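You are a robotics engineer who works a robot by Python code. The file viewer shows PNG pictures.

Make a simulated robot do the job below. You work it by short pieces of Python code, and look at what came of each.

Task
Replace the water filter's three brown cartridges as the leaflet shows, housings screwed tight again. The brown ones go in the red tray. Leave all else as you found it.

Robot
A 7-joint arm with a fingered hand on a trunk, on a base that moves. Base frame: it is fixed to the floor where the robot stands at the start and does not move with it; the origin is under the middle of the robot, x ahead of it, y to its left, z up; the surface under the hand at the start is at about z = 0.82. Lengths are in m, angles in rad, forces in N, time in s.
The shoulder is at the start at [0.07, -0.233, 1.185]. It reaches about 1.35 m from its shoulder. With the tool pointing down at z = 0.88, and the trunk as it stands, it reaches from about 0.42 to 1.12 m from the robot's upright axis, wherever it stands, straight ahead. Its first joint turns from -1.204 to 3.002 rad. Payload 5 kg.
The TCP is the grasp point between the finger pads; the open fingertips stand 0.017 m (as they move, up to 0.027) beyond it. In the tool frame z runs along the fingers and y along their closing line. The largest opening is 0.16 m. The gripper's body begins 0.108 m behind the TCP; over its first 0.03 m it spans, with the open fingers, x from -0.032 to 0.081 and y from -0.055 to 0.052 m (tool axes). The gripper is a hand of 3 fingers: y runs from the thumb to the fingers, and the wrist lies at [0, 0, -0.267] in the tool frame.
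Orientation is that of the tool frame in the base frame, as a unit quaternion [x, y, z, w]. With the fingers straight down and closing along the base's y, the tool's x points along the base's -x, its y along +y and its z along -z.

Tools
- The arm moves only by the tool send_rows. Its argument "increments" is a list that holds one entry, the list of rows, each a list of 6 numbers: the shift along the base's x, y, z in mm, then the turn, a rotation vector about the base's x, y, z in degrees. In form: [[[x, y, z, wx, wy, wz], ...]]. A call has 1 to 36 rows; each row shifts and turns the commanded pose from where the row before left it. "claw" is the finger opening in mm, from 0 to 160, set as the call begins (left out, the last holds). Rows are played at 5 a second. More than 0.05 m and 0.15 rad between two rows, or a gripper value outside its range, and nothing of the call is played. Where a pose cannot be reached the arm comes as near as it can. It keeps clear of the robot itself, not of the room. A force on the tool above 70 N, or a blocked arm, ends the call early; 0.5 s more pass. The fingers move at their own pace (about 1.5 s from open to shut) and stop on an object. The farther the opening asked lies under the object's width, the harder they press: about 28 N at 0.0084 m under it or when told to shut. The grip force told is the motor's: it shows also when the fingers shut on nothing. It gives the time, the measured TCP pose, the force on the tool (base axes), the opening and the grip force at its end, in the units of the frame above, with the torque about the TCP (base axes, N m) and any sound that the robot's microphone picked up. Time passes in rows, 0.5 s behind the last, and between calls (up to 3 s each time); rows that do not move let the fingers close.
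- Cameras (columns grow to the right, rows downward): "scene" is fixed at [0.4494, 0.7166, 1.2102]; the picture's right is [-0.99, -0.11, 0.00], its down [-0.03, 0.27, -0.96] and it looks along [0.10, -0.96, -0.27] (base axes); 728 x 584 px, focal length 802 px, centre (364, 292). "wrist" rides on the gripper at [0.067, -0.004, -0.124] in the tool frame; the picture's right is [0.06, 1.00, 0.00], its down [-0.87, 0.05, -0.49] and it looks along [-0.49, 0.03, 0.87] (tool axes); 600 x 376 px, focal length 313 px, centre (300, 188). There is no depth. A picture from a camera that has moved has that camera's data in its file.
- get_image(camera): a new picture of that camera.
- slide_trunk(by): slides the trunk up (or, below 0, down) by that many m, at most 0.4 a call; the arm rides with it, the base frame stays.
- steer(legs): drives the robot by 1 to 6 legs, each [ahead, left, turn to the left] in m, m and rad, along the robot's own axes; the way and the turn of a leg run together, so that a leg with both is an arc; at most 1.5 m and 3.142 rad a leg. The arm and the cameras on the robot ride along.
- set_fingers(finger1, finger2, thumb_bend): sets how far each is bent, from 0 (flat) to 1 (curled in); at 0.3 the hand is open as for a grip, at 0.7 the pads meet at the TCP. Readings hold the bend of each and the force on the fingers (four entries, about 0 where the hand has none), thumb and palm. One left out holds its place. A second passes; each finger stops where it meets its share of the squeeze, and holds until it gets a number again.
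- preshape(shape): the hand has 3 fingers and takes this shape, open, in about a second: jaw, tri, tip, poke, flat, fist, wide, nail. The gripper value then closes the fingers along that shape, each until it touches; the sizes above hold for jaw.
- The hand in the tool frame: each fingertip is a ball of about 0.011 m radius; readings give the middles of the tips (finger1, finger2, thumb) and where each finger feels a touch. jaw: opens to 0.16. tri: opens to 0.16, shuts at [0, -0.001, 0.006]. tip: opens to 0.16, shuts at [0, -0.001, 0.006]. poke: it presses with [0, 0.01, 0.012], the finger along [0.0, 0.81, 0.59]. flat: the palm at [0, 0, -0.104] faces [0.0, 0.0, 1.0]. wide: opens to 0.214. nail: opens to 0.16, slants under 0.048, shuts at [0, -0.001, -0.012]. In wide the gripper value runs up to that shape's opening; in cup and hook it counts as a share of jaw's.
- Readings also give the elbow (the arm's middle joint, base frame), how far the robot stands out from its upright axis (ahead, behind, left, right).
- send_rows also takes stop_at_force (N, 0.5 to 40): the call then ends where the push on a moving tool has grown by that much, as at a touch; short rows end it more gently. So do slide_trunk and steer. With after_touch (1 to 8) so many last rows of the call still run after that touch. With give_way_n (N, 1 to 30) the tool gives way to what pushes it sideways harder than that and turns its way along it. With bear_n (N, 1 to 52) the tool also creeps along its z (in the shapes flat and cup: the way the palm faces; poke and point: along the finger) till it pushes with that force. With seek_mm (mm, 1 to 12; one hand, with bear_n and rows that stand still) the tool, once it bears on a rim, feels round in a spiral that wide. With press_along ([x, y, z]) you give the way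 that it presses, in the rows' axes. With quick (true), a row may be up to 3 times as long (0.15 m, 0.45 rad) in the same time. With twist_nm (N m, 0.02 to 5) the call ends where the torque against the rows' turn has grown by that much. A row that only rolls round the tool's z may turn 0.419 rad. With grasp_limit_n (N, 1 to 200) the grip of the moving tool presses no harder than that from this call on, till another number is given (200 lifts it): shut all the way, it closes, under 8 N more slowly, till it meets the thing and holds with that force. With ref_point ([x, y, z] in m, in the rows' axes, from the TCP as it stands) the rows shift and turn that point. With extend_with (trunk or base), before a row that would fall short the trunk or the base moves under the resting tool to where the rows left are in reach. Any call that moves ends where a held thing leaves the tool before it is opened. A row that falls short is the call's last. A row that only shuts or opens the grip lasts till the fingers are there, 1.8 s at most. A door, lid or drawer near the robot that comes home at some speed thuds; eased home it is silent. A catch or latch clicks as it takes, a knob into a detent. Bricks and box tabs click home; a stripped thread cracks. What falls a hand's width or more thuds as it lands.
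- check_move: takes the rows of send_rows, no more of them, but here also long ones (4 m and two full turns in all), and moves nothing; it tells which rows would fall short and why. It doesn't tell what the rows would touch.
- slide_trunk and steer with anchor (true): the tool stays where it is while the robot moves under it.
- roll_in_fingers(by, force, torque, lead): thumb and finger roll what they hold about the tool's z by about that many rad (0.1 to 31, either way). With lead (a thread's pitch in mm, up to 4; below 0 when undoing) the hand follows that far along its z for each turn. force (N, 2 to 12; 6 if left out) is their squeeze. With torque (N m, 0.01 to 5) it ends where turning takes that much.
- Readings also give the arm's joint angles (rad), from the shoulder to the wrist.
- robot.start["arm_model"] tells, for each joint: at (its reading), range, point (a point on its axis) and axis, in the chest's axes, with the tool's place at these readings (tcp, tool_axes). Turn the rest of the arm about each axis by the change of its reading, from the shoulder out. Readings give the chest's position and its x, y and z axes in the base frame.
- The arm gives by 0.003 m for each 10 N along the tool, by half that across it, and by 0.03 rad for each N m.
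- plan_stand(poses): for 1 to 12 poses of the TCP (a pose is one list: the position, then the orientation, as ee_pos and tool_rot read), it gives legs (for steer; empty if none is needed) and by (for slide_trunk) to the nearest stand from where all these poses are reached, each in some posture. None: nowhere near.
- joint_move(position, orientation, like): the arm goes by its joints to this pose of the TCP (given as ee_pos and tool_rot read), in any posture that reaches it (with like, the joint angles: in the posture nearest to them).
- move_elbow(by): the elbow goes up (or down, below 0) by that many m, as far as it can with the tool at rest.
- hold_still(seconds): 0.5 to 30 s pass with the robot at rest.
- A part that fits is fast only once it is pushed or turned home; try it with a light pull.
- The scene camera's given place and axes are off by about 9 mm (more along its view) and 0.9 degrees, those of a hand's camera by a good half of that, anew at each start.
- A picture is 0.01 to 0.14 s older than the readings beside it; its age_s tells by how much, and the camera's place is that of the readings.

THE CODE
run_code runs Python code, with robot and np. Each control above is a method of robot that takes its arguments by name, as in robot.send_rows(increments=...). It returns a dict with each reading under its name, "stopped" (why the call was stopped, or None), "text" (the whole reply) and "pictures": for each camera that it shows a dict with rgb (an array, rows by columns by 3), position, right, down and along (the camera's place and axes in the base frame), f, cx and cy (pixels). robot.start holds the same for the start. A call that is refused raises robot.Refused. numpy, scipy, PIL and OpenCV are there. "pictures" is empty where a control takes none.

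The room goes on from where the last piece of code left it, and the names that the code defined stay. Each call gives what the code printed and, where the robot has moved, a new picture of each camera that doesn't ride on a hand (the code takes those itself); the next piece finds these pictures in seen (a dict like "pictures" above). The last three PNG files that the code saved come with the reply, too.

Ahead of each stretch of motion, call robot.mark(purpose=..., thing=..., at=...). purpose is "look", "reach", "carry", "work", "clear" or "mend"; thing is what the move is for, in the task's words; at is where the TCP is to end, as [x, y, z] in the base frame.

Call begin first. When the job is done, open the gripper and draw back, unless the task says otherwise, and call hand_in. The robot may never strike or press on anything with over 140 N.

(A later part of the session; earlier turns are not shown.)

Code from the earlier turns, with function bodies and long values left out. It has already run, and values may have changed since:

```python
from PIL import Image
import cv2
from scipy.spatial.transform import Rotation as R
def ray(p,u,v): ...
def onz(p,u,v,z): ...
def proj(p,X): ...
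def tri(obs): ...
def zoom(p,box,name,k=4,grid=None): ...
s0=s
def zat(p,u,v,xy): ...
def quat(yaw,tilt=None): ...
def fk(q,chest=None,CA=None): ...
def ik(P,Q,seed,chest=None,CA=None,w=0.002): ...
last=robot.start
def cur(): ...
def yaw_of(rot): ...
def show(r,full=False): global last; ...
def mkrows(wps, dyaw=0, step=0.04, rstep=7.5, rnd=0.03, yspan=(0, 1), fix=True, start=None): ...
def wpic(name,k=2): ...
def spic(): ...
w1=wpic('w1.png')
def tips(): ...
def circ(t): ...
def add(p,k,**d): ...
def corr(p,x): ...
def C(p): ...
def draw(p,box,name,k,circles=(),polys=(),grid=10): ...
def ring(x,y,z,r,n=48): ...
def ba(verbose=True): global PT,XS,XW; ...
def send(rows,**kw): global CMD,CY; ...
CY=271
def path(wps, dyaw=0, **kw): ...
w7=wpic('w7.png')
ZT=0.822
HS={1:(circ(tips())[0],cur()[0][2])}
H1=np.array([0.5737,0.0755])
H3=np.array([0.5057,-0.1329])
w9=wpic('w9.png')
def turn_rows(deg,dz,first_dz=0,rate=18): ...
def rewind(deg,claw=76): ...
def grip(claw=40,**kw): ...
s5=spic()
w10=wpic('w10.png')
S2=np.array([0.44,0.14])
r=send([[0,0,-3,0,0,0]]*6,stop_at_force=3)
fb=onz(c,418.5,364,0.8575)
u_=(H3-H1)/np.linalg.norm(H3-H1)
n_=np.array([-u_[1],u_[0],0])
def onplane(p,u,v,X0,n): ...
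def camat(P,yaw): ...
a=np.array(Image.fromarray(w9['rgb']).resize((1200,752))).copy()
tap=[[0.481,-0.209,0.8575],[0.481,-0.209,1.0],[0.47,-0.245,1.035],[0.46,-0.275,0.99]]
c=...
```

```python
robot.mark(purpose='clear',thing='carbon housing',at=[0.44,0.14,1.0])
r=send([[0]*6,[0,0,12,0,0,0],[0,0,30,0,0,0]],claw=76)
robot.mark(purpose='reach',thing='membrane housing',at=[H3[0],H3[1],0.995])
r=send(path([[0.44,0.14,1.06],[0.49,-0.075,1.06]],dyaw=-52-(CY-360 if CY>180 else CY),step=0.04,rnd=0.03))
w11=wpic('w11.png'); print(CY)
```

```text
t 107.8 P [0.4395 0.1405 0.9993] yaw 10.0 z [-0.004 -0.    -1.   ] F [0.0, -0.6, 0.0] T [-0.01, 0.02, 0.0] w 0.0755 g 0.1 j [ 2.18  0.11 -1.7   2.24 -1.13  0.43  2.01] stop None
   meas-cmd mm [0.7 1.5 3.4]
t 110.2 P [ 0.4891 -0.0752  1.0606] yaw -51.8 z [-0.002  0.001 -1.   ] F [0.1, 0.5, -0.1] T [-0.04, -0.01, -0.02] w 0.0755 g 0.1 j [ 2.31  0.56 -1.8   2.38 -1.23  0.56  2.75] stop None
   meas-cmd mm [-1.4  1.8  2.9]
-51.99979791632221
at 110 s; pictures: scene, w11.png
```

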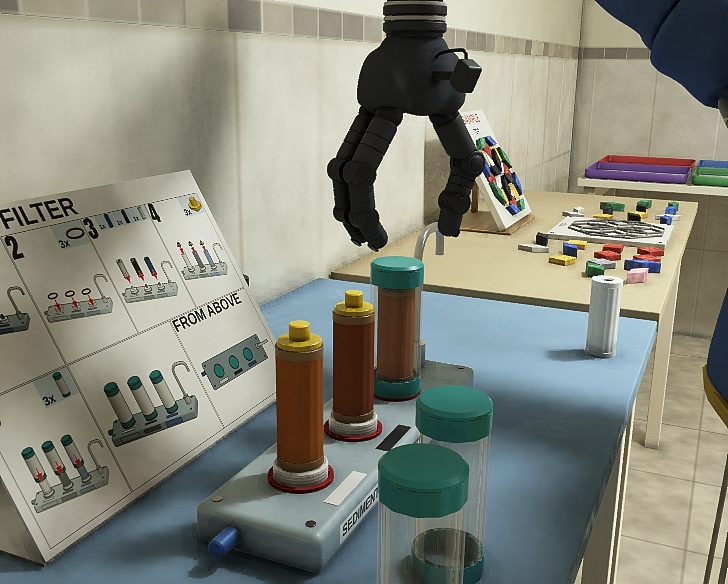

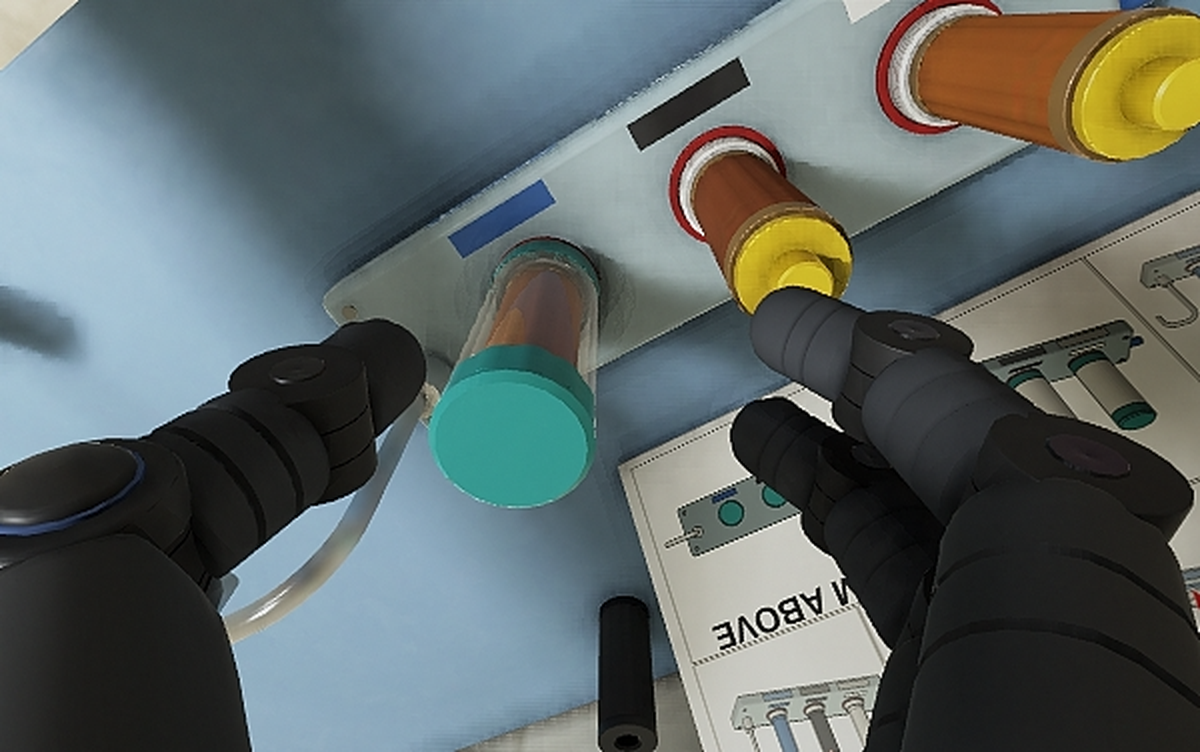

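```python
c=C(w11)
Xt=np.r_[H1+0.011*np.array([0.95,-0.311]),0]
for uv in [(420,385),(352,525),(310,580),(240,625)]:
    X=onplane(c,uv[0]/2,uv[1]/2,Xt,n_); print(uv,X.round(3),((X[:2]-H3)@u_).round(3))
print('H3 top',onz(c,255.5,221.5,1.008))
print('black',onz(c,312.5,306,ZT),onz(c,313.5,371,ZT+0.107))
print('blue',onz(C(w10),193.5,321,ZT+0.107),onz(C(w7),188.5,273.5,ZT+0.107),tri([(C(w10),193.5,321),(C(w7),188.5,273.5)]))
print('tray rim',[onz(C(w10),u/2,v/2,0.867).round(3) for u,v in [(498,562),(762,588),(722,710),(490,692)]])
print('tray rim',[onz(C(w7),u/2,v/2,0.867).round(3) for u,v in [(740,647),(488,622)]])
print('leaflet top',tri([(C(s0),190,170),(C(w11),0,0)]) if 0 else '')
```

```text
(420, 385) [ 0.486 -0.229  0.867] 0.097
(352, 525) [ 0.487 -0.227  0.987] 0.095
(310, 580) [ 0.484 -0.236  1.012] 0.105
(240, 625) [ 0.473 -0.267  1.02 ] 0.138
H3 top [ 0.5039324  -0.13460915  1.008     ]
black [ 0.74483758 -0.33061563  0.822     ] [ 0.74681655 -0.33546642  0.929     ]
blue [0.79288711 0.33030098 0.929     ] [0.79445689 0.32662622 0.929     ] (array([0.78445747, 0.3147781 , 0.94220219]), [array([-0.8,  0.1]), array([ 0.9, -0.1])])
tray rim [array([0.697, 0.315, 0.867]), array([0.455, 0.395, 0.867]), array([0.511, 0.582, 0.867]), array([0.757, 0.503, 0.867])]
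tray rim [array([0.515, 0.578, 0.867]), array([0.76 , 0.498, 0.867])]
leaflet top
at 110 s; pictures: none, as the robot has not moved
```

```python
H2=np.array([0.5396,-0.0300]); H3=np.array([0.5052,-0.1342]); BIAS=np.array([-0.0012,0.002,0.0025])
r=send(path([[H3[0],H3[1],1.05],[H3[0],H3[1],0.995]],dyaw=-4,step=0.03,rnd=0.025),claw=74)
w12=wpic('w12.png')
grip()
robot.mark(purpose='work',thing='membrane housing',at=[H3[0],H3[1],1.008])
r=send(turn_rows(300,2.6),quick=True,twist_nm=2.5); print(circ(tips()))
```

```text
t 112.4 P [ 0.5058 -0.1338  0.9957] yaw -55.5 z [-0.005  0.003 -1.   ] F [-0.8, 0.3, 0.3] T [-0.01, 0.01, -0.01] w 0.074 g 0.1 j [ 2.28  0.64 -1.96  2.42 -1.19  0.41  2.72] stop None
   meas-cmd mm [-0.6  2.4  3.2]
t 113.5 P [ 0.5036 -0.1353  0.9954] yaw -55.7 z [-0.004  0.002 -1.   ] F [-3.6, -1.5, -0.1] T [0.01, 0.03, -0.1] w 0.0507 g 28.1 j [ 2.28  0.64 -1.96  2.42 -1.18  0.41  2.72] stop None
   meas-cmd mm [-2.8  0.9  2.9]
   tips [[0.0158, 0.0342, 0.0051], [-0.0147, 0.0344, 0.0058], [-0.0001, -0.0368, 0.0042]] (array([ 0.50371356, -0.13480056]), np.float64(0.03718562139951287))
t 117.5 P [ 0.5049 -0.1344  0.9973] yaw -115.7 z [-0.003  0.005 -1.   ] F [-5.1, 4.3, -0.5] T [0.02, -0.05, -0.05] w 0.0499 g 28.3 j [ 2.35  0.62 -2.04  2.42 -1.12  0.42 -2.52] stop None
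   meas-cmd mm [-1.5  1.8  2.2]
(array([ 0.505376  , -0.13424145]), np.float64(0.037183364417401985))
at 117 s; pictures: scene, w12.png
```

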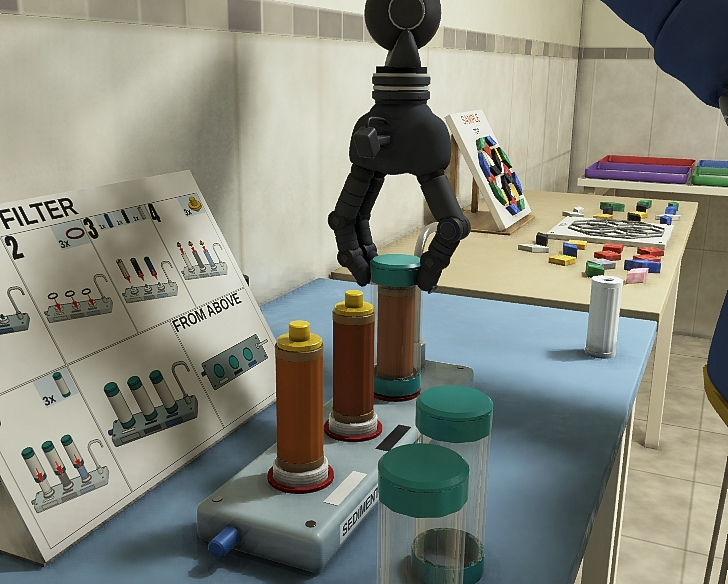

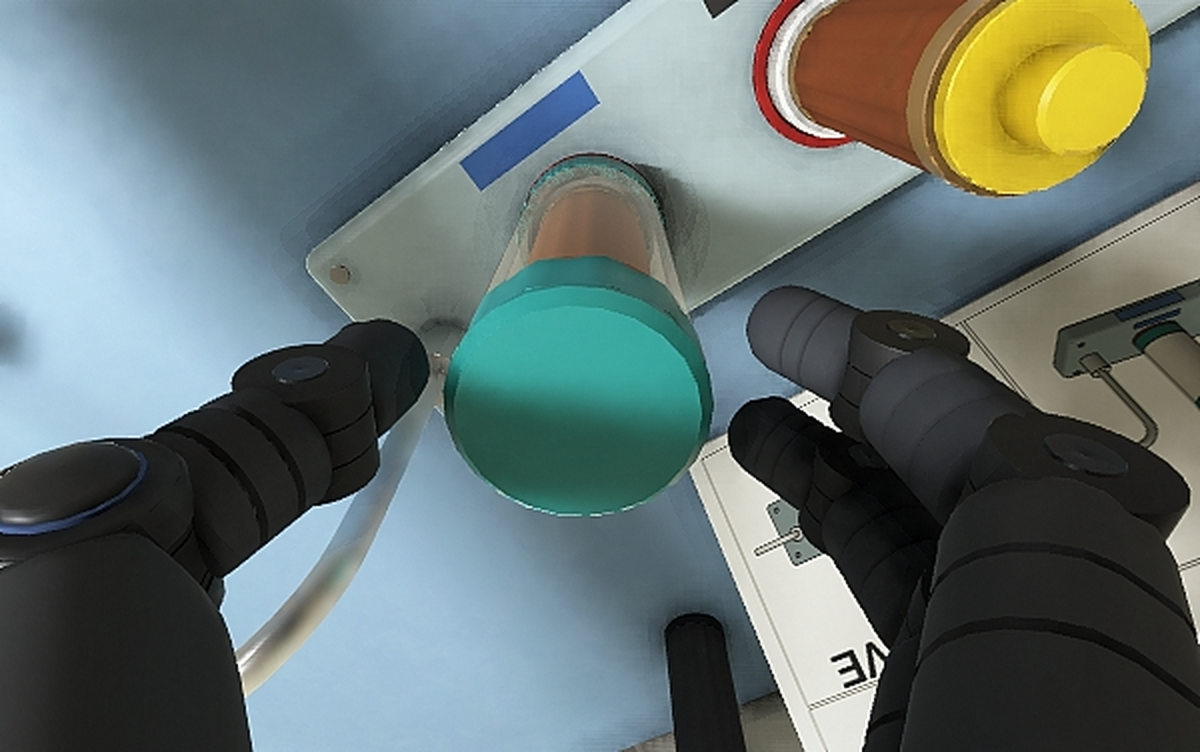

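```python
rewind(-305,74); grip()
r=send(turn_rows(325,2.7),quick=True,twist_nm=2.5); print(circ(tips()))
assert not r['stopped']
rewind(-325,74); grip()
r=send(turn_rows(325,2.7),quick=True,twist_nm=2.5); print(circ(tips()))
assert not r['stopped']
rewind(-315,74); grip()
r=send(turn_rows(160,1.8,1.8),quick=True,twist_nm=2.5); print(circ(tips()))
s3=spic(); zoom(s3,(350,340,450,420),'a.png',8,10)
```

```text
t 123.0 P [ 0.5063 -0.1352  0.9986] yaw -61.1 z [ 0.001 -0.003 -1.   ] F [0.6, 0.9, -0.5] T [-0.02, 0.02, 0.0] w 0.0738 g 0.0 j [ 2.29  0.64 -1.96  2.42 -1.19  0.42  2.81] stop None
   meas-cmd mm [-0.1  1.   3.5]
t 124.3 P [ 0.5053 -0.136   0.9983] yaw -60.9 z [-0.001 -0.002 -1.   ] F [-3.8, -1.9, 0.5] T [-0.03, 0.0, -0.02] w 0.0511 g 28.4 j [ 2.29  0.64 -1.96  2.42 -1.19  0.42  2.81] stop None
   meas-cmd mm [-1.1  0.2  3.2]
   tips [[0.0151, 0.0342, 0.0049], [-0.0154, 0.0338, 0.0054], [0.0, -0.0367, 0.0039]] (array([ 0.50541199, -0.13560858]), np.float64(0.0369959085800027))
t 128.7 P [ 0.5058 -0.1349  0.9995] yaw -95.4 z [-0.003 -0.003 -1.   ] F [-8.0, -2.2, 1.0] T [-0.02, -0.05, -0.05] w 0.0507 g 28.0 j [ 2.36  0.62 -2.04  2.41 -1.12  0.43 -2.87] stop None
   meas-cmd mm [-0.6  1.3  1.7]
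(array([ 0.50652516, -0.1346943 ]), np.float64(0.036614005464926144))
t 134.3 P [ 0.507  -0.1352  1.0012] yaw -61.1 z [ 0.001 -0.003 -1.   ] F [-0.5, -0.2, -0.2] T [0.02, 0.0, -0.03] w 0.0744 g 0.1 j [ 2.3   0.64 -1.96  2.41 -1.19  0.43  2.81] stop None
   meas-cmd mm [0.6 1.  3.4]
t 135.5 P [ 0.5063 -0.1356  0.9971] yaw -60.9 z [-0.003 -0.001 -1.   ] F [-3.9, -3.3, -0.1] T [-0.03, -0.03, -0.06] w 0.0499 g 28.2 j [ 2.3   0.64 -1.96  2.41 -1.19  0.43  2.8 ] stop None
   meas-cmd mm [-0.1  0.6 -0.7]
   tips [[0.0147, 0.0324, 0.006], [-0.0147, 0.0328, 0.0064], [-0.0004, -0.0371, 0.0038]] (array([ 0.50589536, -0.13633676]), np.float64(0.036398614590899124))
t 139.9 P [ 0.5055 -0.1353  1.0015] yaw -95.4 z [-0.001 -0.001 -1.   ] F [-7.2, 0.0, -2.8] T [-0.01, -0.08, -0.03] w 0.0485 g 27.5 j [ 2.36  0.62 -2.04  2.41 -1.12  0.44 -2.88] stop None
   meas-cmd mm [-0.9  0.9  1. ]
(array([ 0.50511698, -0.13379   ]), np.float64(0.03703517718870669))
t 145.3 P [ 0.5061 -0.1358  1.002 ] yaw -50.8 z [ 0.001 -0.003 -1.   ] F [-0.3, 0.9, -0.4] T [0.01, 0.02, 0.01] w 0.0737 g 0.0 j [ 2.3   0.64 -1.96  2.41 -1.19  0.43  2.63] stop None
   meas-cmd mm [-0.3  0.4  1.5]
t 146.6 P [ 0.5065 -0.1354  1.0015] yaw -50.7 z [ 0.002 -0.001 -1.   ] F [-2.6, -2.6, -0.2] T [0.06, -0.03, 0.03] w 0.0509 g 28.3 j [ 2.3   0.64 -1.96  2.41 -1.19  0.43  2.62] stop None
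   meas-cmd mm [0.1 0.8 1. ]
   tips [[0.0154, 0.0339, 0.0059], [-0.0156, 0.0328, 0.0056], [0.0001, -0.0368, 0.0039]] (array([ 0.50581702, -0.1345716 ]), np.float64(0.03680643875061639))
t 149.1 P [ 0.5063 -0.1365  1.0054] yaw 109.5 z [-0.006  0.002 -1.   ] F [0.7, 0.5, -1.6] T [0.0, -0.02, -0.02] w 0.0508 g 28.5 j [ 2.34  0.64 -2.    2.41 -1.16  0.45 -0.18] stop None
   meas-cmd mm [-0.1 -0.3  1.3]
(array([ 0.50632615, -0.13792431]), np.float64(0.03709657527200194))
at 149 s; pictures: scene, a.png
```

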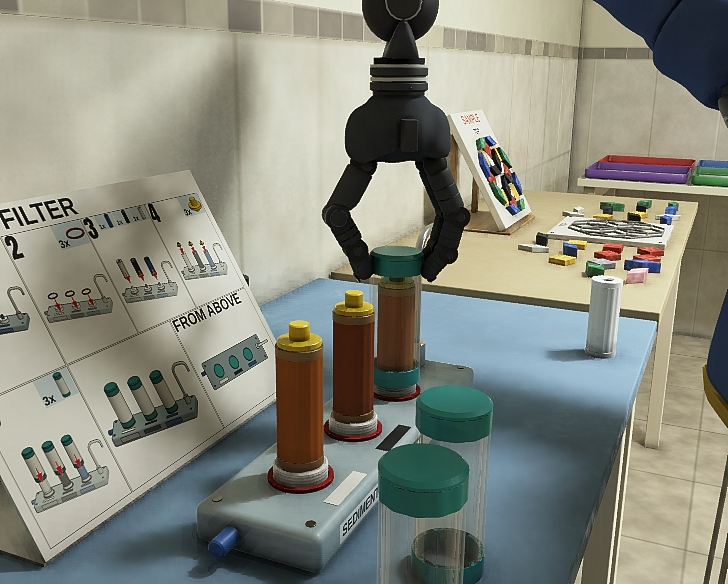

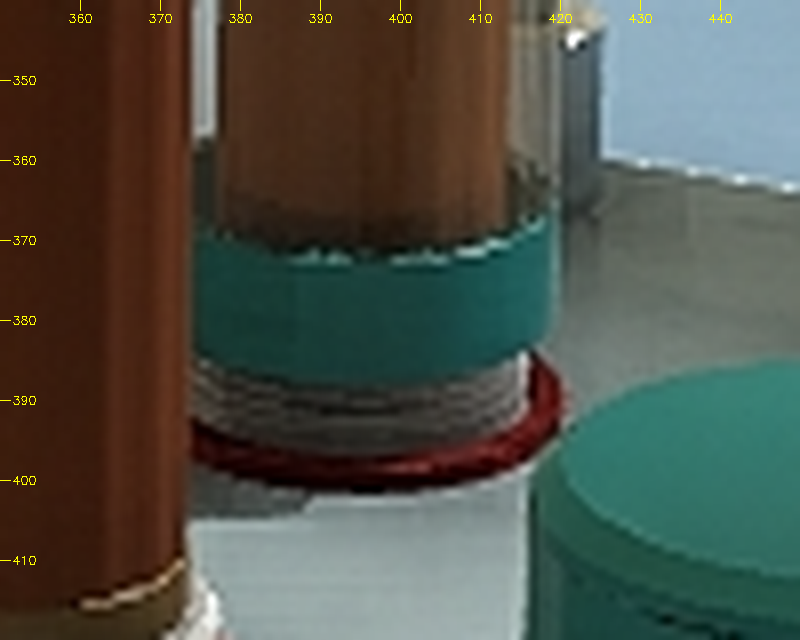

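```python
S3=np.array([0.415,0.037])
print(robot.check_move(increments=[[[0,0,160,0,0,0],[(S3[0]-0.506)*1000,(S3[1]+0.136)*1000,-20,0,0,-30],[0,0,-195,0,0,-10]]])['text'])
robot.mark(purpose='carry',thing='membrane housing',at=[S3[0],S3[1],0.955])
r=send([[-0.4,0.5,3,0,0,0]]*3,stop_at_force=6)
if not r['stopped']:
    r=send([[0,0,10,0,0,0]]+[[0,0,22,0,0,0]]*6+[[0,0,8,0,0,0]])
s6=spic(); zoom(s6,(345,190,445,410),'a.png',6,10)
w13=wpic('w13.png')
```

```text
every row is in reach
fingertips at the last pose, as now bent (base frame): [[0.377, 0.037, 0.945], [0.389, 0.065, 0.945], [0.449, 0.026, 0.947]]
t 150.0 P [ 0.5046 -0.1338  1.0142] yaw 109.4 z [-0.005  0.003 -1.   ] F [0.1, 0.1, -1.0] T [-0.02, 0.01, -0.01] w 0.0508 g 27.7 j [ 2.35  0.63 -1.98  2.4  -1.16  0.46 -0.17] stop None
   meas-cmd mm [-0.6  0.9  1.1]
t 152.0 P [ 0.5057 -0.1335  1.1658] yaw 109.4 z [-0.005  0.003 -1.   ] F [-0.1, 0.2, -1.0] T [-0.01, -0.01, 0.01] w 0.0504 g 28.2 j [ 2.56  0.64 -1.91  2.28 -1.27  0.77 -0.29] stop None
   meas-cmd mm [0.5 1.2 2.7]
at 152 s; pictures: scene, a.png, w13.png
```

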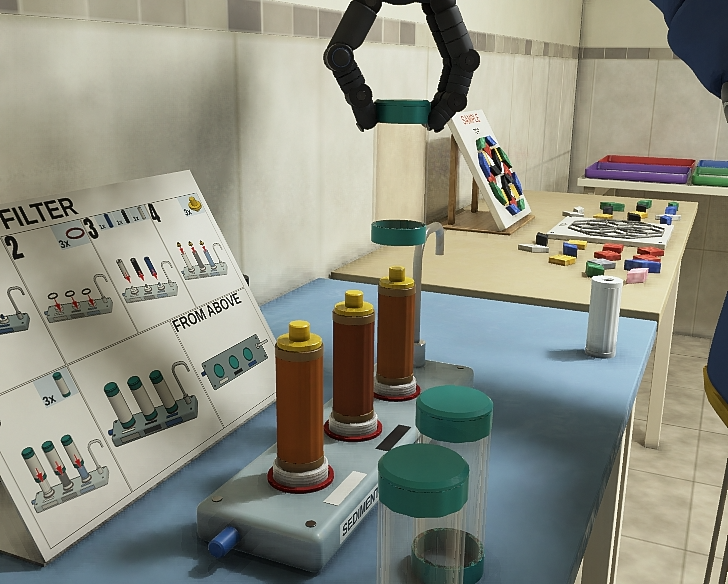

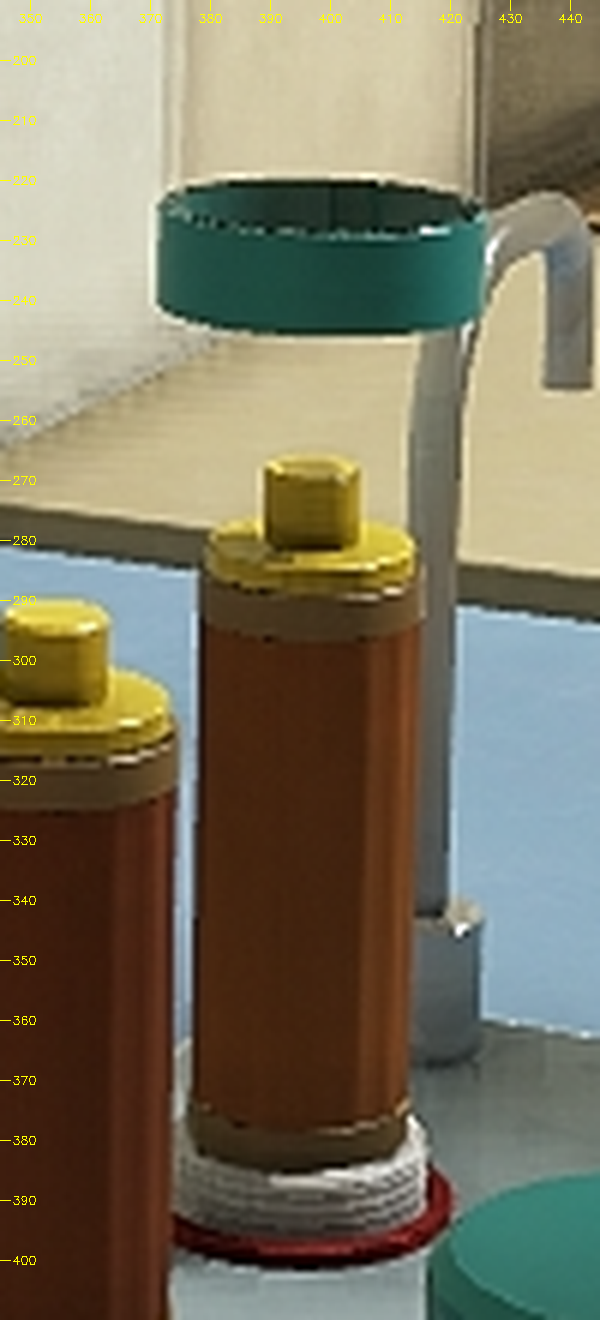

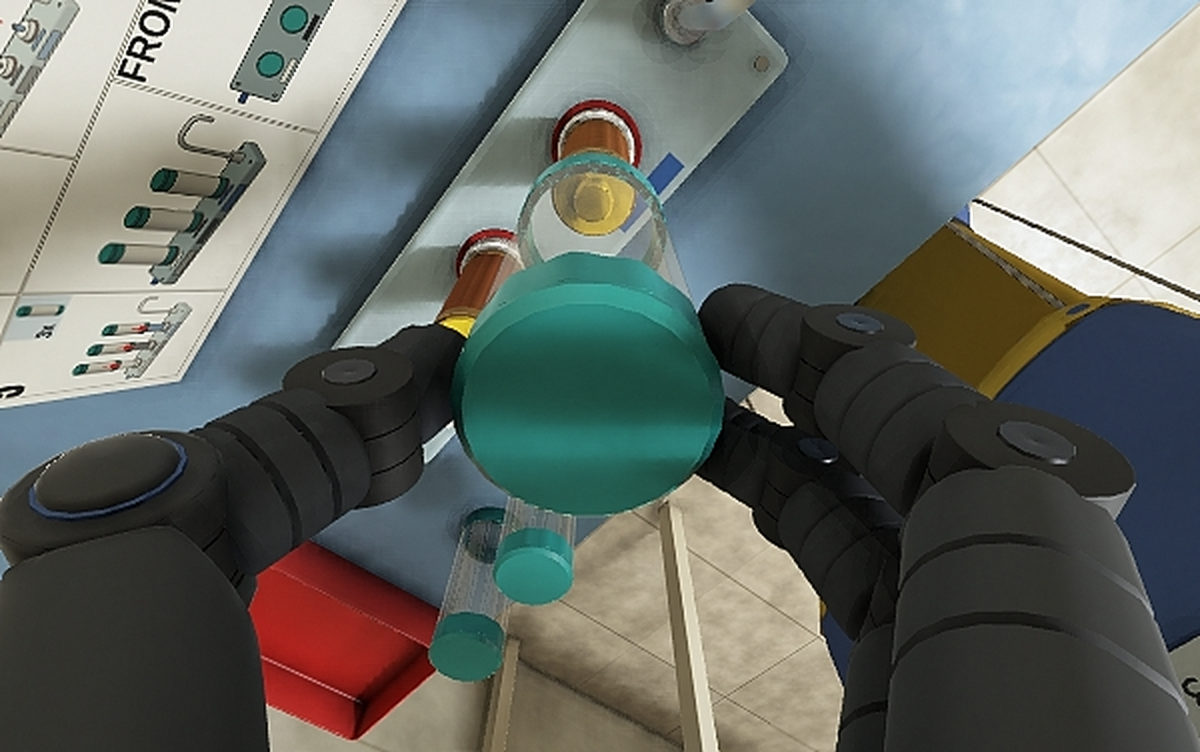

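```python
r=send(path([[S3[0],S3[1],1.14],[S3[0],S3[1],0.963]],dyaw=-37,step=0.04,rnd=0.05,yspan=(0,0.85)))
r=send([[0,0,-3,0,0,0]]*6,stop_at_force=3)
HS[3]=(circ(tips())[0],cur()[0][2]); print(HS)
c=C(s0)
for H,uvs in [(H1,[(299.5,323.5),(299.5,338),(299.5,341),(299.5,345.5),(300,461),(301,476)]),(H2,[(354,292),(354,304.5),(353,415)]),(H3,[(397,267.5),(397,279),(395,379)])]:
    print([ (zat(c,u,v,H)).round(4) for u,v in uvs])
print('knob1 top',tri([(C(w9),552,74.5),(c,299.5,323.5),(C(w7),296,103.5)]))
print('knob2 top',tri([(C(w12),546,49),(c,354,292),(C(w10),294,104.5)]))
print('knob3 top',tri([(c,397,267.5),(C(w13),295,102.5)]))
```

```text
t 154.4 P [0.416  0.0357 0.9633] yaw 72.6 z [-0.    -0.003 -1.   ] F [-1.0, -1.4, -0.2] T [0.04, 0.04, -0.01] w 0.0501 g 28.3 j [ 2.23  0.25 -1.82  2.44 -1.03  0.35  0.94] stop None
   meas-cmd mm [-0.2  0.7  2.8]
t 155.8 P [0.4164 0.037  0.9541] yaw 72.6 z [-0.002 -0.004 -1.   ] F [0.0, 0.5, 0.9] T [0.02, 0.01, 0.01] w 0.0501 g 28.1 j [ 2.21  0.24 -1.83  2.44 -1.04  0.33  0.94] stop stopped in row 5: the force on the tool changed by as much as was asked; the commanded pose now lies on the row's line, as far along as the tool got
{1: (array([0.46265874, 0.24467075]), np.float64(0.9561)), 2: (array([0.44099373, 0.14286736]), np.float64(0.9562)), 3: (array([0.41556082, 0.03568004]), np.float64(0.9541))}
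[array([0.5732, 0.0754, 1.0013]), array([0.5734, 0.0754, 0.9884]), array([0.5734, 0.0755, 0.9858]), array([0.5735, 0.0755, 0.9817]), array([0.5746, 0.0757, 0.8738]), array([0.5739, 0.0755, 0.8591])]
[array([ 0.54  , -0.03  ,  1.0013]), array([ 0.5399, -0.03  ,  0.9888]), array([ 0.5405, -0.0299,  0.8729])]
[array([ 0.5059, -0.1342,  1.0017]), array([ 0.5057, -0.1342,  0.9888]), array([ 0.5059, -0.1342,  0.8725])]
knob1 top (array([0.57440279, 0.07496922, 1.00063323]), [array([2.5, 2. ]), array([-1.3,  0.6]), array([ 2. , -0.8])])
knob2 top (array([ 0.53972005, -0.02896002,  1.00083015]), [array([6. , 0.7]), array([0.1, 0.8]), array([ 0.9, -1.3])])
knob3 top (array([ 0.50610159, -0.13245418,  1.00208073]), [array([-0.3,  0. ]), array([0.3, 0.1])])
at 156 s; pictures: scene
```

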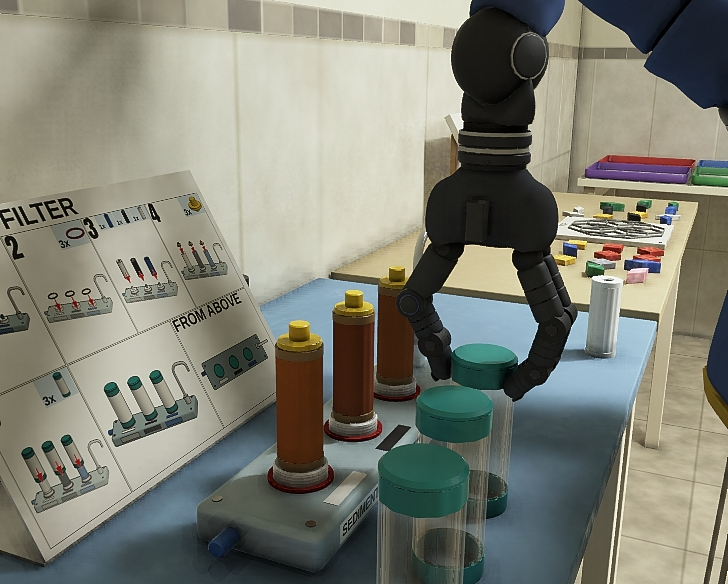

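```python
print('stub',onz(C(w1),389,64,0.84), onz(C(s0),216,548,0.84))
H1=np.array([0.5737,0.0753]); H2=np.array([0.5398,-0.0297]); H3=np.array([0.5057,-0.1342])
BIAS=np.array([-0.0006,0.0016,0.0024]); 
robot.mark(purpose='clear',thing='membrane housing',at=[0.416,0.037,1.0])
r=send([[0]*6,[0,0,14,0,0,0],[0,0,30,0,0,0]],claw=74)
robot.mark(purpose='reach',thing='yellow plug',at=[H1[0],H1[1],1.004])
r=send(path([[0.416,0.037,1.045],[H1[0],H1[1],1.045],[H1[0],H1[1],1.0045]],step=0.03,rnd=0.025),claw=34)
print(last['fingertips'])
s7=spic(); draw(s7,(240,280,360,370),'a.png',9,[(t,0.010) for t in tips()])
w14=wpic('w14.png')
```

```text
stub [0.62735499 0.16800258 0.84      ] [0.62596651 0.16489632 0.84      ]
t 158.1 P [0.417  0.0375 0.9977] yaw 72.3 z [-0.002 -0.001 -1.   ] F [-0.9, -0.6, -0.6] T [0.0, 0.03, -0.01] w 0.0739 g 0.1 j [ 2.27  0.28 -1.77  2.43 -1.05  0.43  0.94] stop None
   meas-cmd mm [-0.6  2.5  2.1]
t 161.0 P [0.5737 0.0751 1.004 ] yaw 72.3 z [-0.002 -0.001 -1.   ] F [0.0, 0.3, 0.1] T [0.0, 0.0, -0.03] w 0.034 g 0.1 j [ 2.24  0.23 -1.92  2.09 -1.09  0.48  0.6 ] stop None
   meas-cmd mm [-0.6  1.4  1.9]
[[0.015, 0.0266, 0.0068], [-0.0151, 0.0268, 0.0067], [0.0, -0.0292, 0.0049]]
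at 161 s; pictures: scene, a.png, w14.png
```

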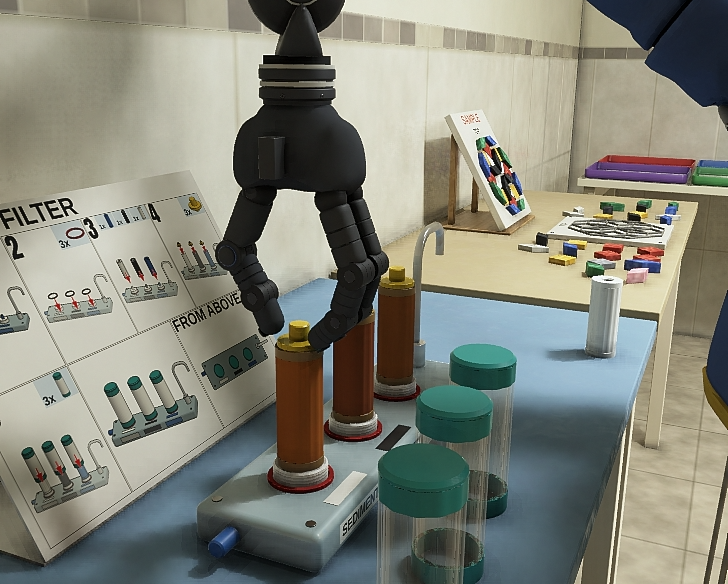

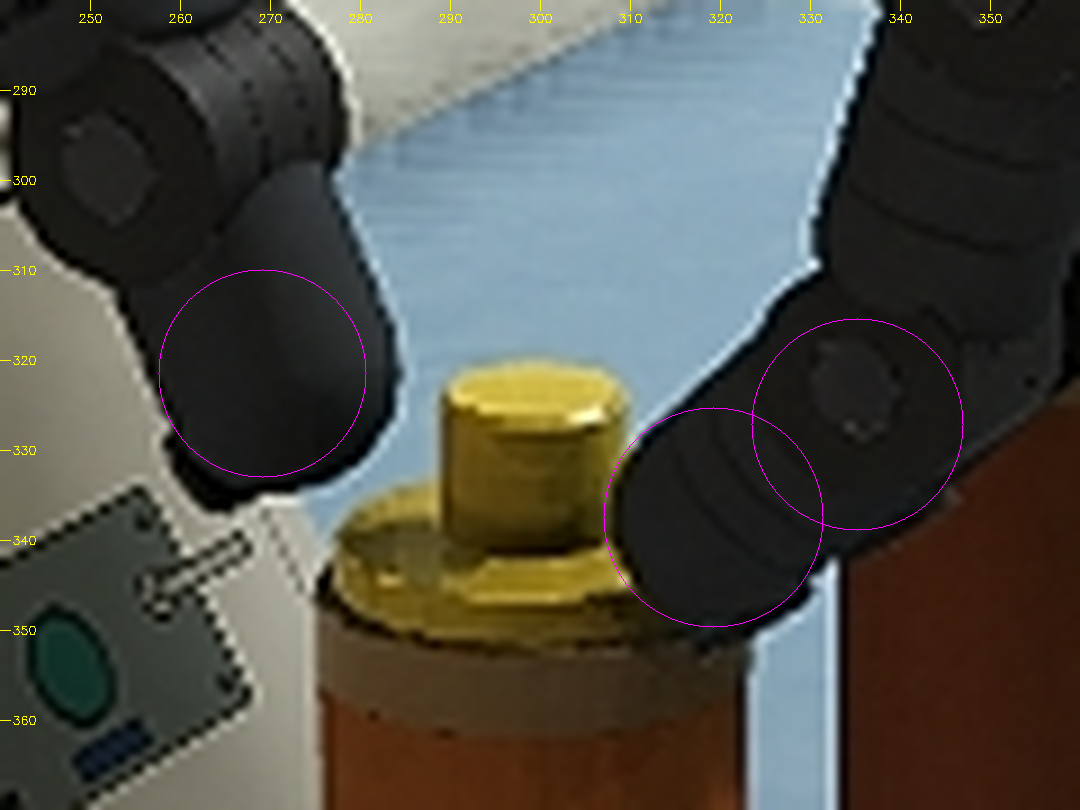

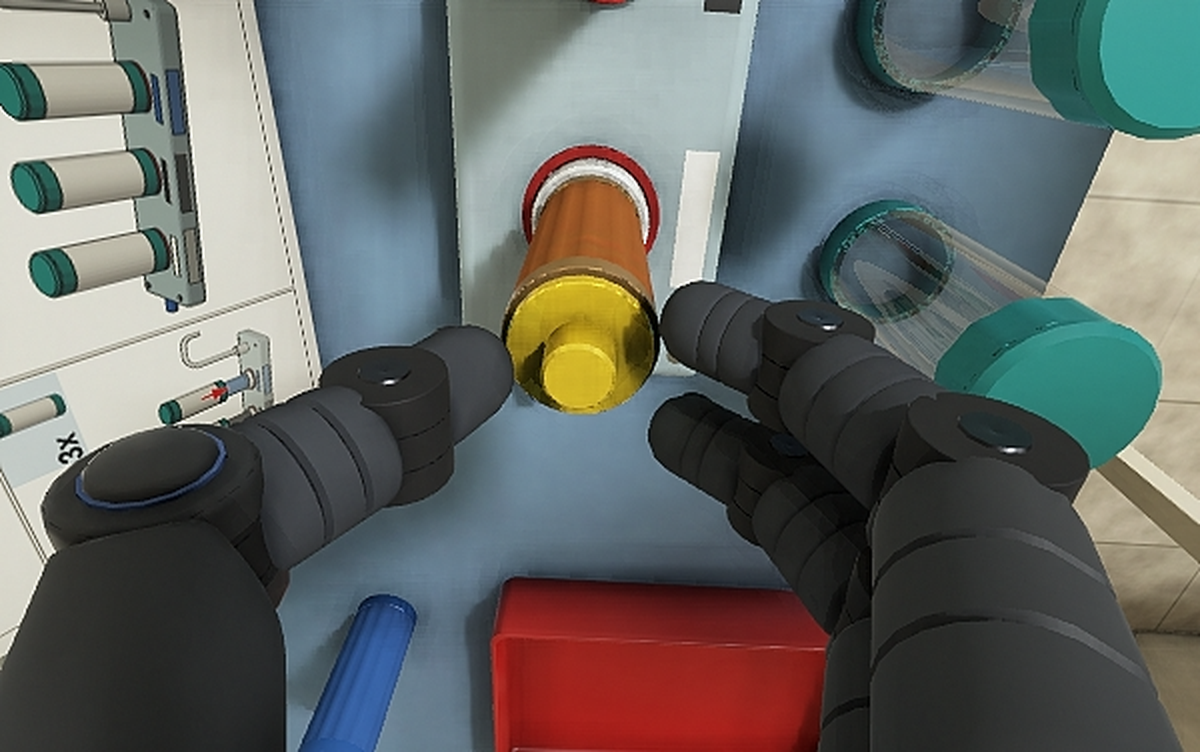

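```python
def intool(X):
    P,rot=cur(); return rot.inv().apply(np.array(X)-P)
print(intool(onz(C(w14),289,187.5,1.001)))
r=send([[1.2,-0.4,0.3,0,0,0],[0]*6,[0]*6],claw=0,grasp_limit_n=14)
print(r['text'])
s8=spic(); draw(s8,(240,280,360,370),'a.png',9,[(t,0.010) for t in tips()])
w15=wpic('w15.png')
```

```text
[ 0.00150253 -0.0012935   0.00300091]
t 162.1 P [0.5738 0.0758 1.0059] yaw 72.3 z [-0.002 -0.001 -1.   ] F [-1.4, -0.2, 2.2] T [-0.02, 0.08, 0.0] w 0.013 g 4.8 j [ 2.24  0.23 -1.92  2.08 -1.09  0.48  0.59] stop None
   meas-cmd mm [-1.7  2.5  3.5]
time_s: 162.1
ee_pos: [0.5738, 0.0758, 1.0059]
tool_rot: [-0.59, 0.808, 0.0, -0.001]
wrist_force: [-1.4, -0.2, 2.2]
mean force: [-0.28, 0.2, 0.63]
wrist_torque: [-0.02, 0.08, 0.0]
grip_width: 0.013
gripper_force: 4.8
shape: jaw
bend: [0.66, 0.67, 0.66]
finger forces: [1.7, 1.3, 0.0, 0.0, 2.4, 0.0]
fingertips: [[0.015, 0.0185, 0.0061], [-0.015, 0.0171, 0.0065], [-0.0006, -0.0199, 0.0052]]
touch: [[0.0094, 0.0165, 0.0186], [-0.0086, 0.0155, 0.0193], [0.0005, -0.0108, 0.0048]]
joint angles: [2.241, 0.234, -1.918, 2.084, -1.093, 0.476, 0.592]
elbow: [0.5136, -0.33, 1.5165]
joints allow a turn about the tool's z of: [2.443, -3.665]
trunk travel left (down, up): [-0.572, 0.368]
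robot x, y, heading: [0.0035, 0.0016, -0.004]
stands out: [0.649, 0.28, 0.28, 0.42]
chest position: [0.004, -0.0026, 1.181]
chest axes: [[1.0, 0.0, -0.004], [0.0, 1.0, 0.002], [0.004, -0.002, 1.0]]
at 162 s; pictures: scene, a.png, w15.png
```

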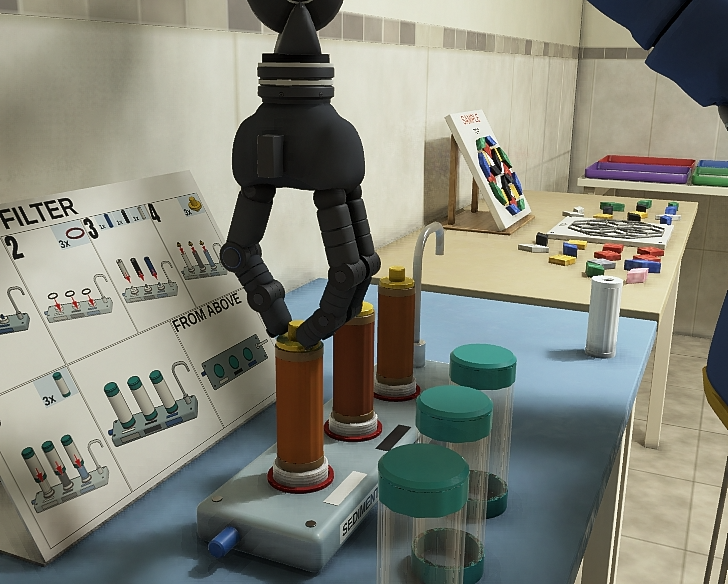

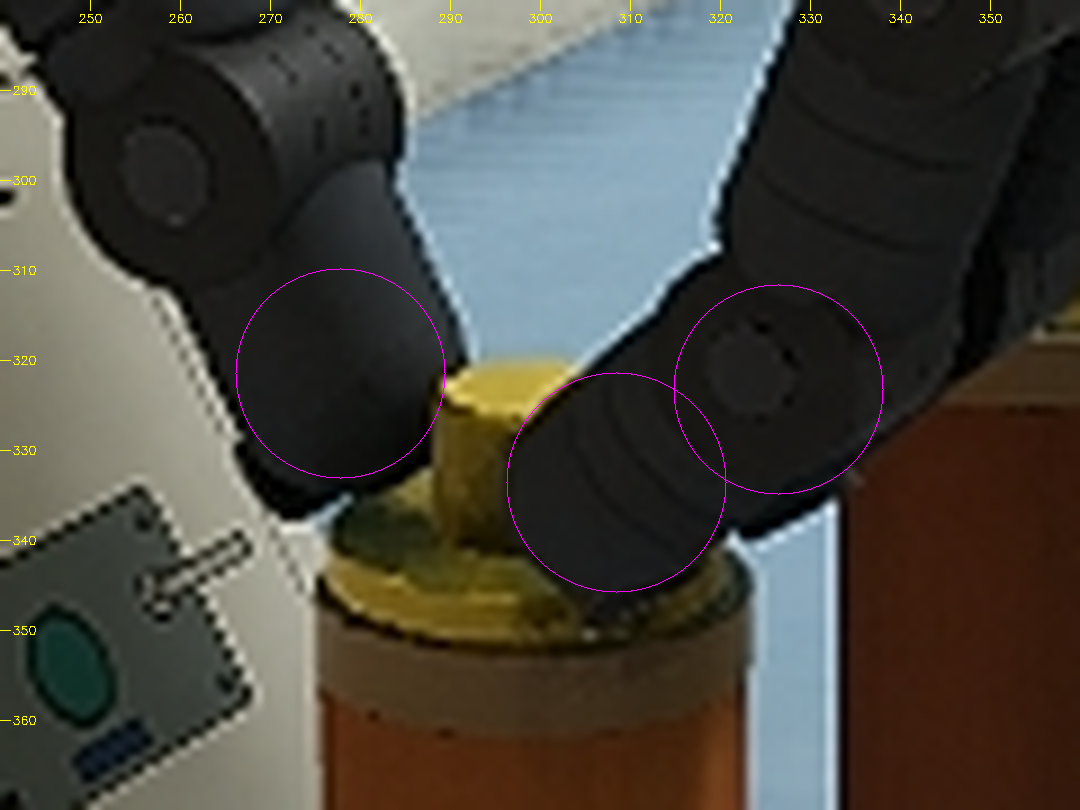

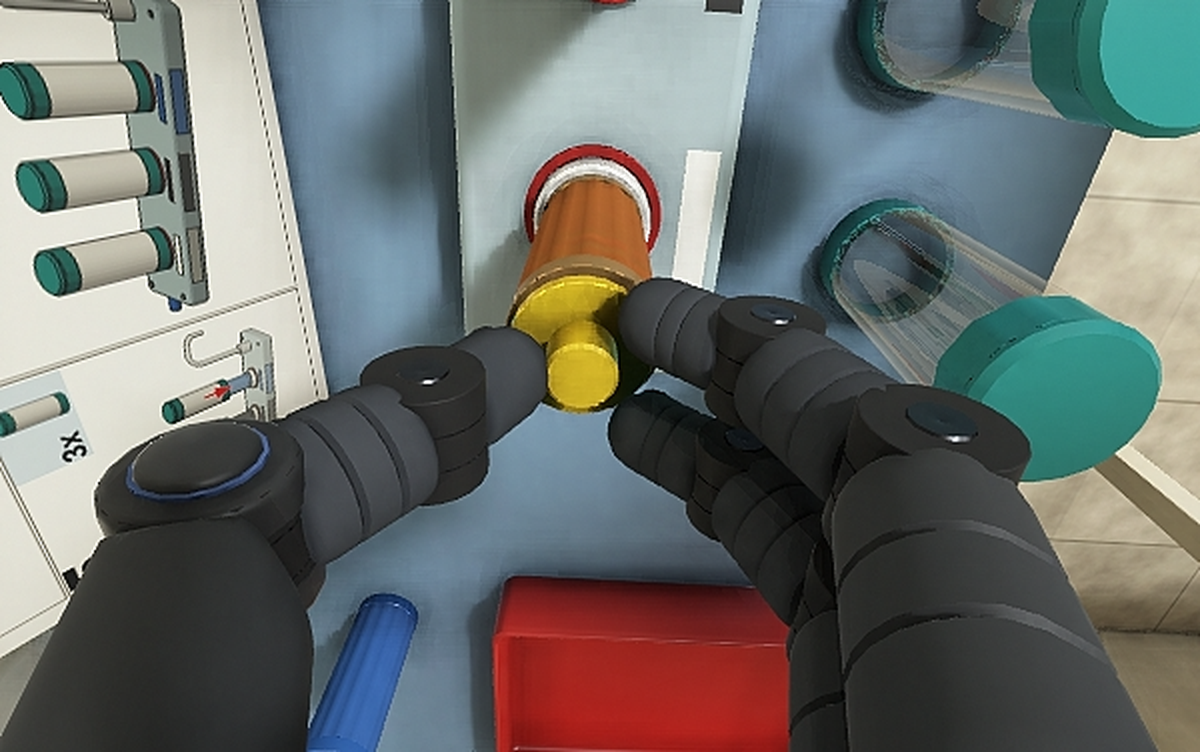

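```python
r=show(robot.hold_still(seconds=0.5),True)
s8=spic(); draw(s8,(240,280,360,370),'a.png',9,[(t,0.010) for t in tips()])
w15=wpic('w15.png')
```

```text
time_s: 162.6
ee_pos: [0.5742, 0.0757, 1.0055]
tool_rot: [-0.59, 0.808, 0.0, -0.001]
wrist_force: [0.6, 0.5, -0.1]
mean force: [-0.51, 0.04, 0.92]
wrist_torque: [0.0, -0.01, 0.01]
grip_width: 0.0137
gripper_force: 7.4
shape: jaw
bend: [0.69, 0.7, 0.67]
finger forces: [3.5, 0.5, 0.0, 0.0, 3.3, 0.1]
fingertips: [[0.0145, 0.0136, 0.0052], [-0.0155, 0.0112, 0.0037], [-0.0001, -0.0158, 0.0038]]
touch: [[0.0075, 0.0091, 0.0087], [-0.0072, 0.0068, 0.0042], [0.0011, -0.006, 0.0046]]
joint angles: [2.241, 0.234, -1.918, 2.084, -1.093, 0.476, 0.592]
elbow: [0.5147, -0.3261, 1.5133]
trunk travel left (down, up): [-0.572, 0.368]
robot x, y, heading: [0.0035, 0.0016, -0.004]
stands out: [0.649, 0.28, 0.28, 0.42]
chest position: [0.0041, -0.0026, 1.181]
chest axes: [[1.0, 0.0, -0.0042], [0.0, 1.0, 0.0021], [0.0042, -0.0021, 1.0]]
at 163 s; pictures: scene, a.png, w15.png
```

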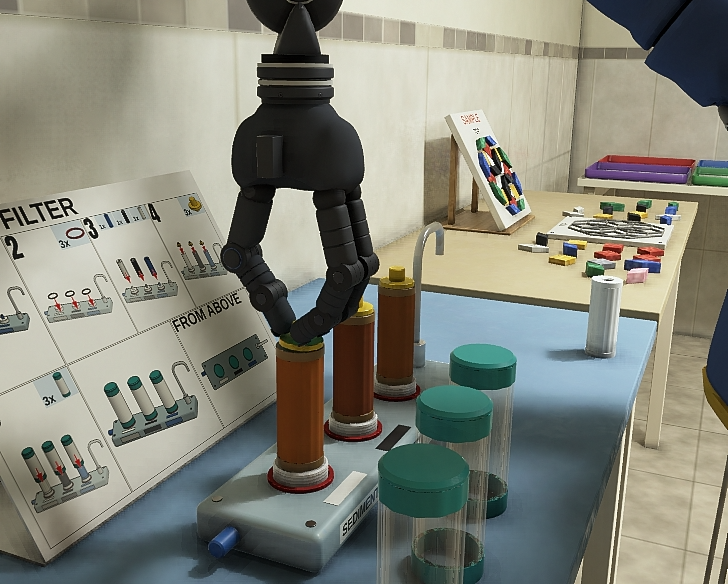

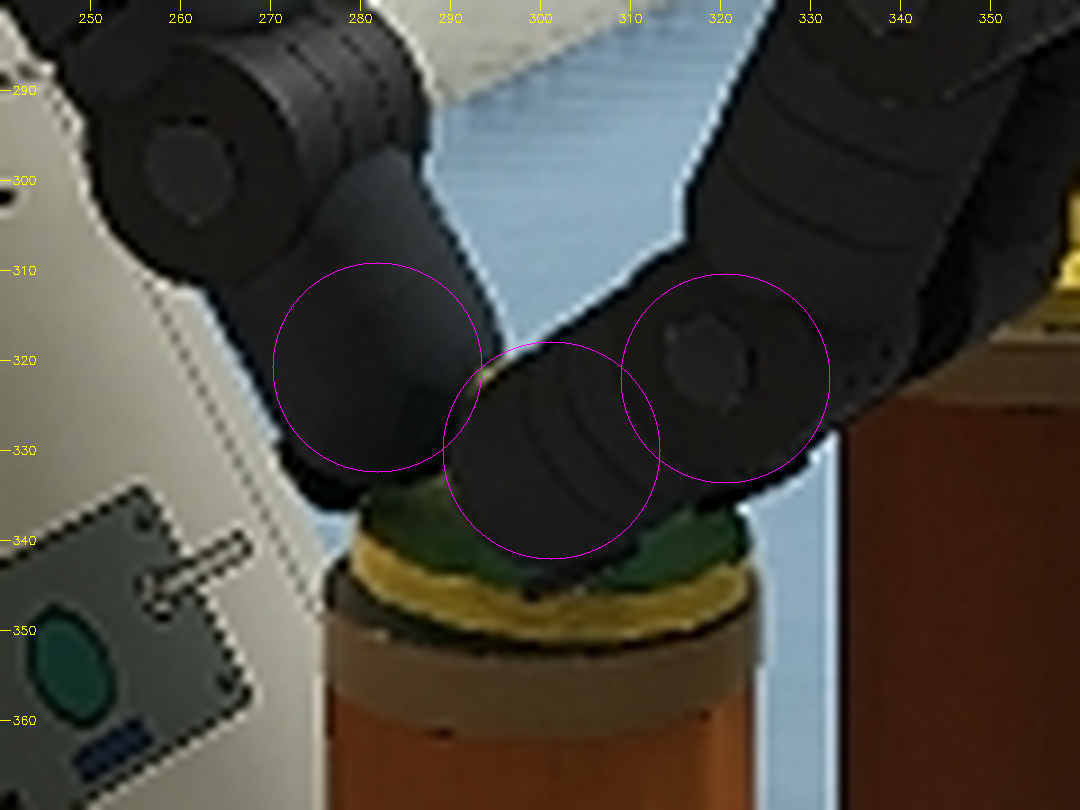

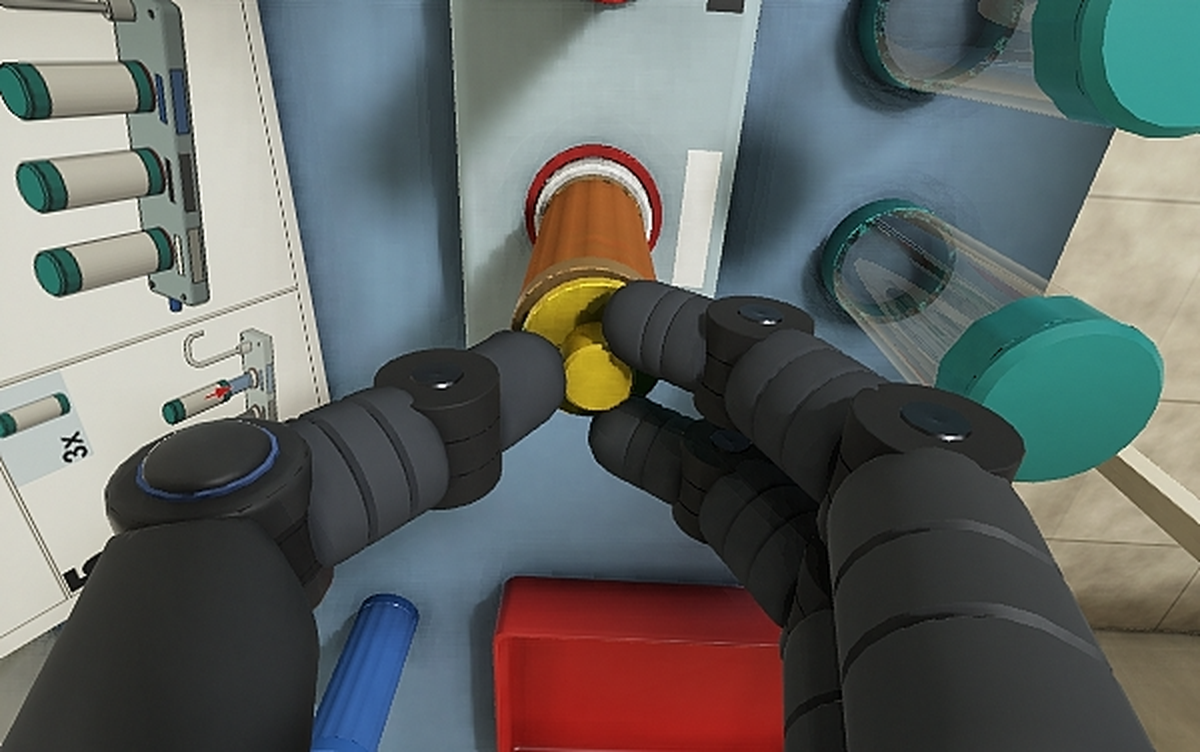

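```python
robot.mark(purpose='carry',thing='yellow plug',at=[0.61,0.26,0.86])
r=send([[0]*6,[-0.5,0,2,0,0,0],[-0.5,0,4,0,0,0],[0,0,8,0,0,0],[0,0,10,0,0,0],[0,0,10,0,0,0]])
print(r['text'])
s8=spic(); draw(s8,(240,260,360,370),'a.png',9,[(t,0.010) for t in tips()])
w16=wpic('w16.png')
```

```text
t 164.3 P [0.5733 0.0739 1.0386] yaw 72.3 z [ 0.  0. -1.] F [-0.8, 0.2, 1.0] T [-0.03, -0.03, -0.05] w 0.0095 g 13.0 j [ 2.28  0.25 -1.89  2.07 -1.12  0.53  0.58] stop None
   meas-cmd mm [-1.2  0.6  2.2]
time_s: 164.3
ee_pos: [0.5733, 0.0739, 1.0386]
tool_rot: [-0.59, 0.808, 0.0, 0.0]
wrist_force: [-0.8, 0.2, 1.0]
wrist_torque: [-0.03, -0.03, -0.05]
grip_width: 0.0095
gripper_force: 13.0
shape: jaw
bend: [0.69, 0.71, 0.67]
finger forces: [6.0, 2.5, 0.1, 0.0, 8.2, 0.0]
fingertips: [[0.0149, 0.0127, 0.0062], [-0.015, 0.0096, 0.0043], [-0.0001, -0.0151, 0.0039]]
touch: [[0.0091, 0.0075, 0.0059], [-0.0073, 0.0057, 0.0035], [0.0006, -0.0067, 0.0066]]
joint angles: [2.276, 0.248, -1.89, 2.072, -1.117, 0.531, 0.576]
elbow: [0.4968, -0.3358, 1.5332]
joints allow a turn about the tool's z of: [2.443, -3.665]
trunk travel left (down, up): [-0.572, 0.368]
robot x, y, heading: [0.0035, 0.0016, -0.004]
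stands out: [0.646, 0.28, 0.28, 0.426]
chest position: [0.0039, -0.0028, 1.181]
chest axes: [[1.0, 0.0, -0.0039], [0.0, 1.0, 0.0022], [0.0039, -0.0022, 1.0]]
at 164 s; pictures: scene, a.png, w16.png
```

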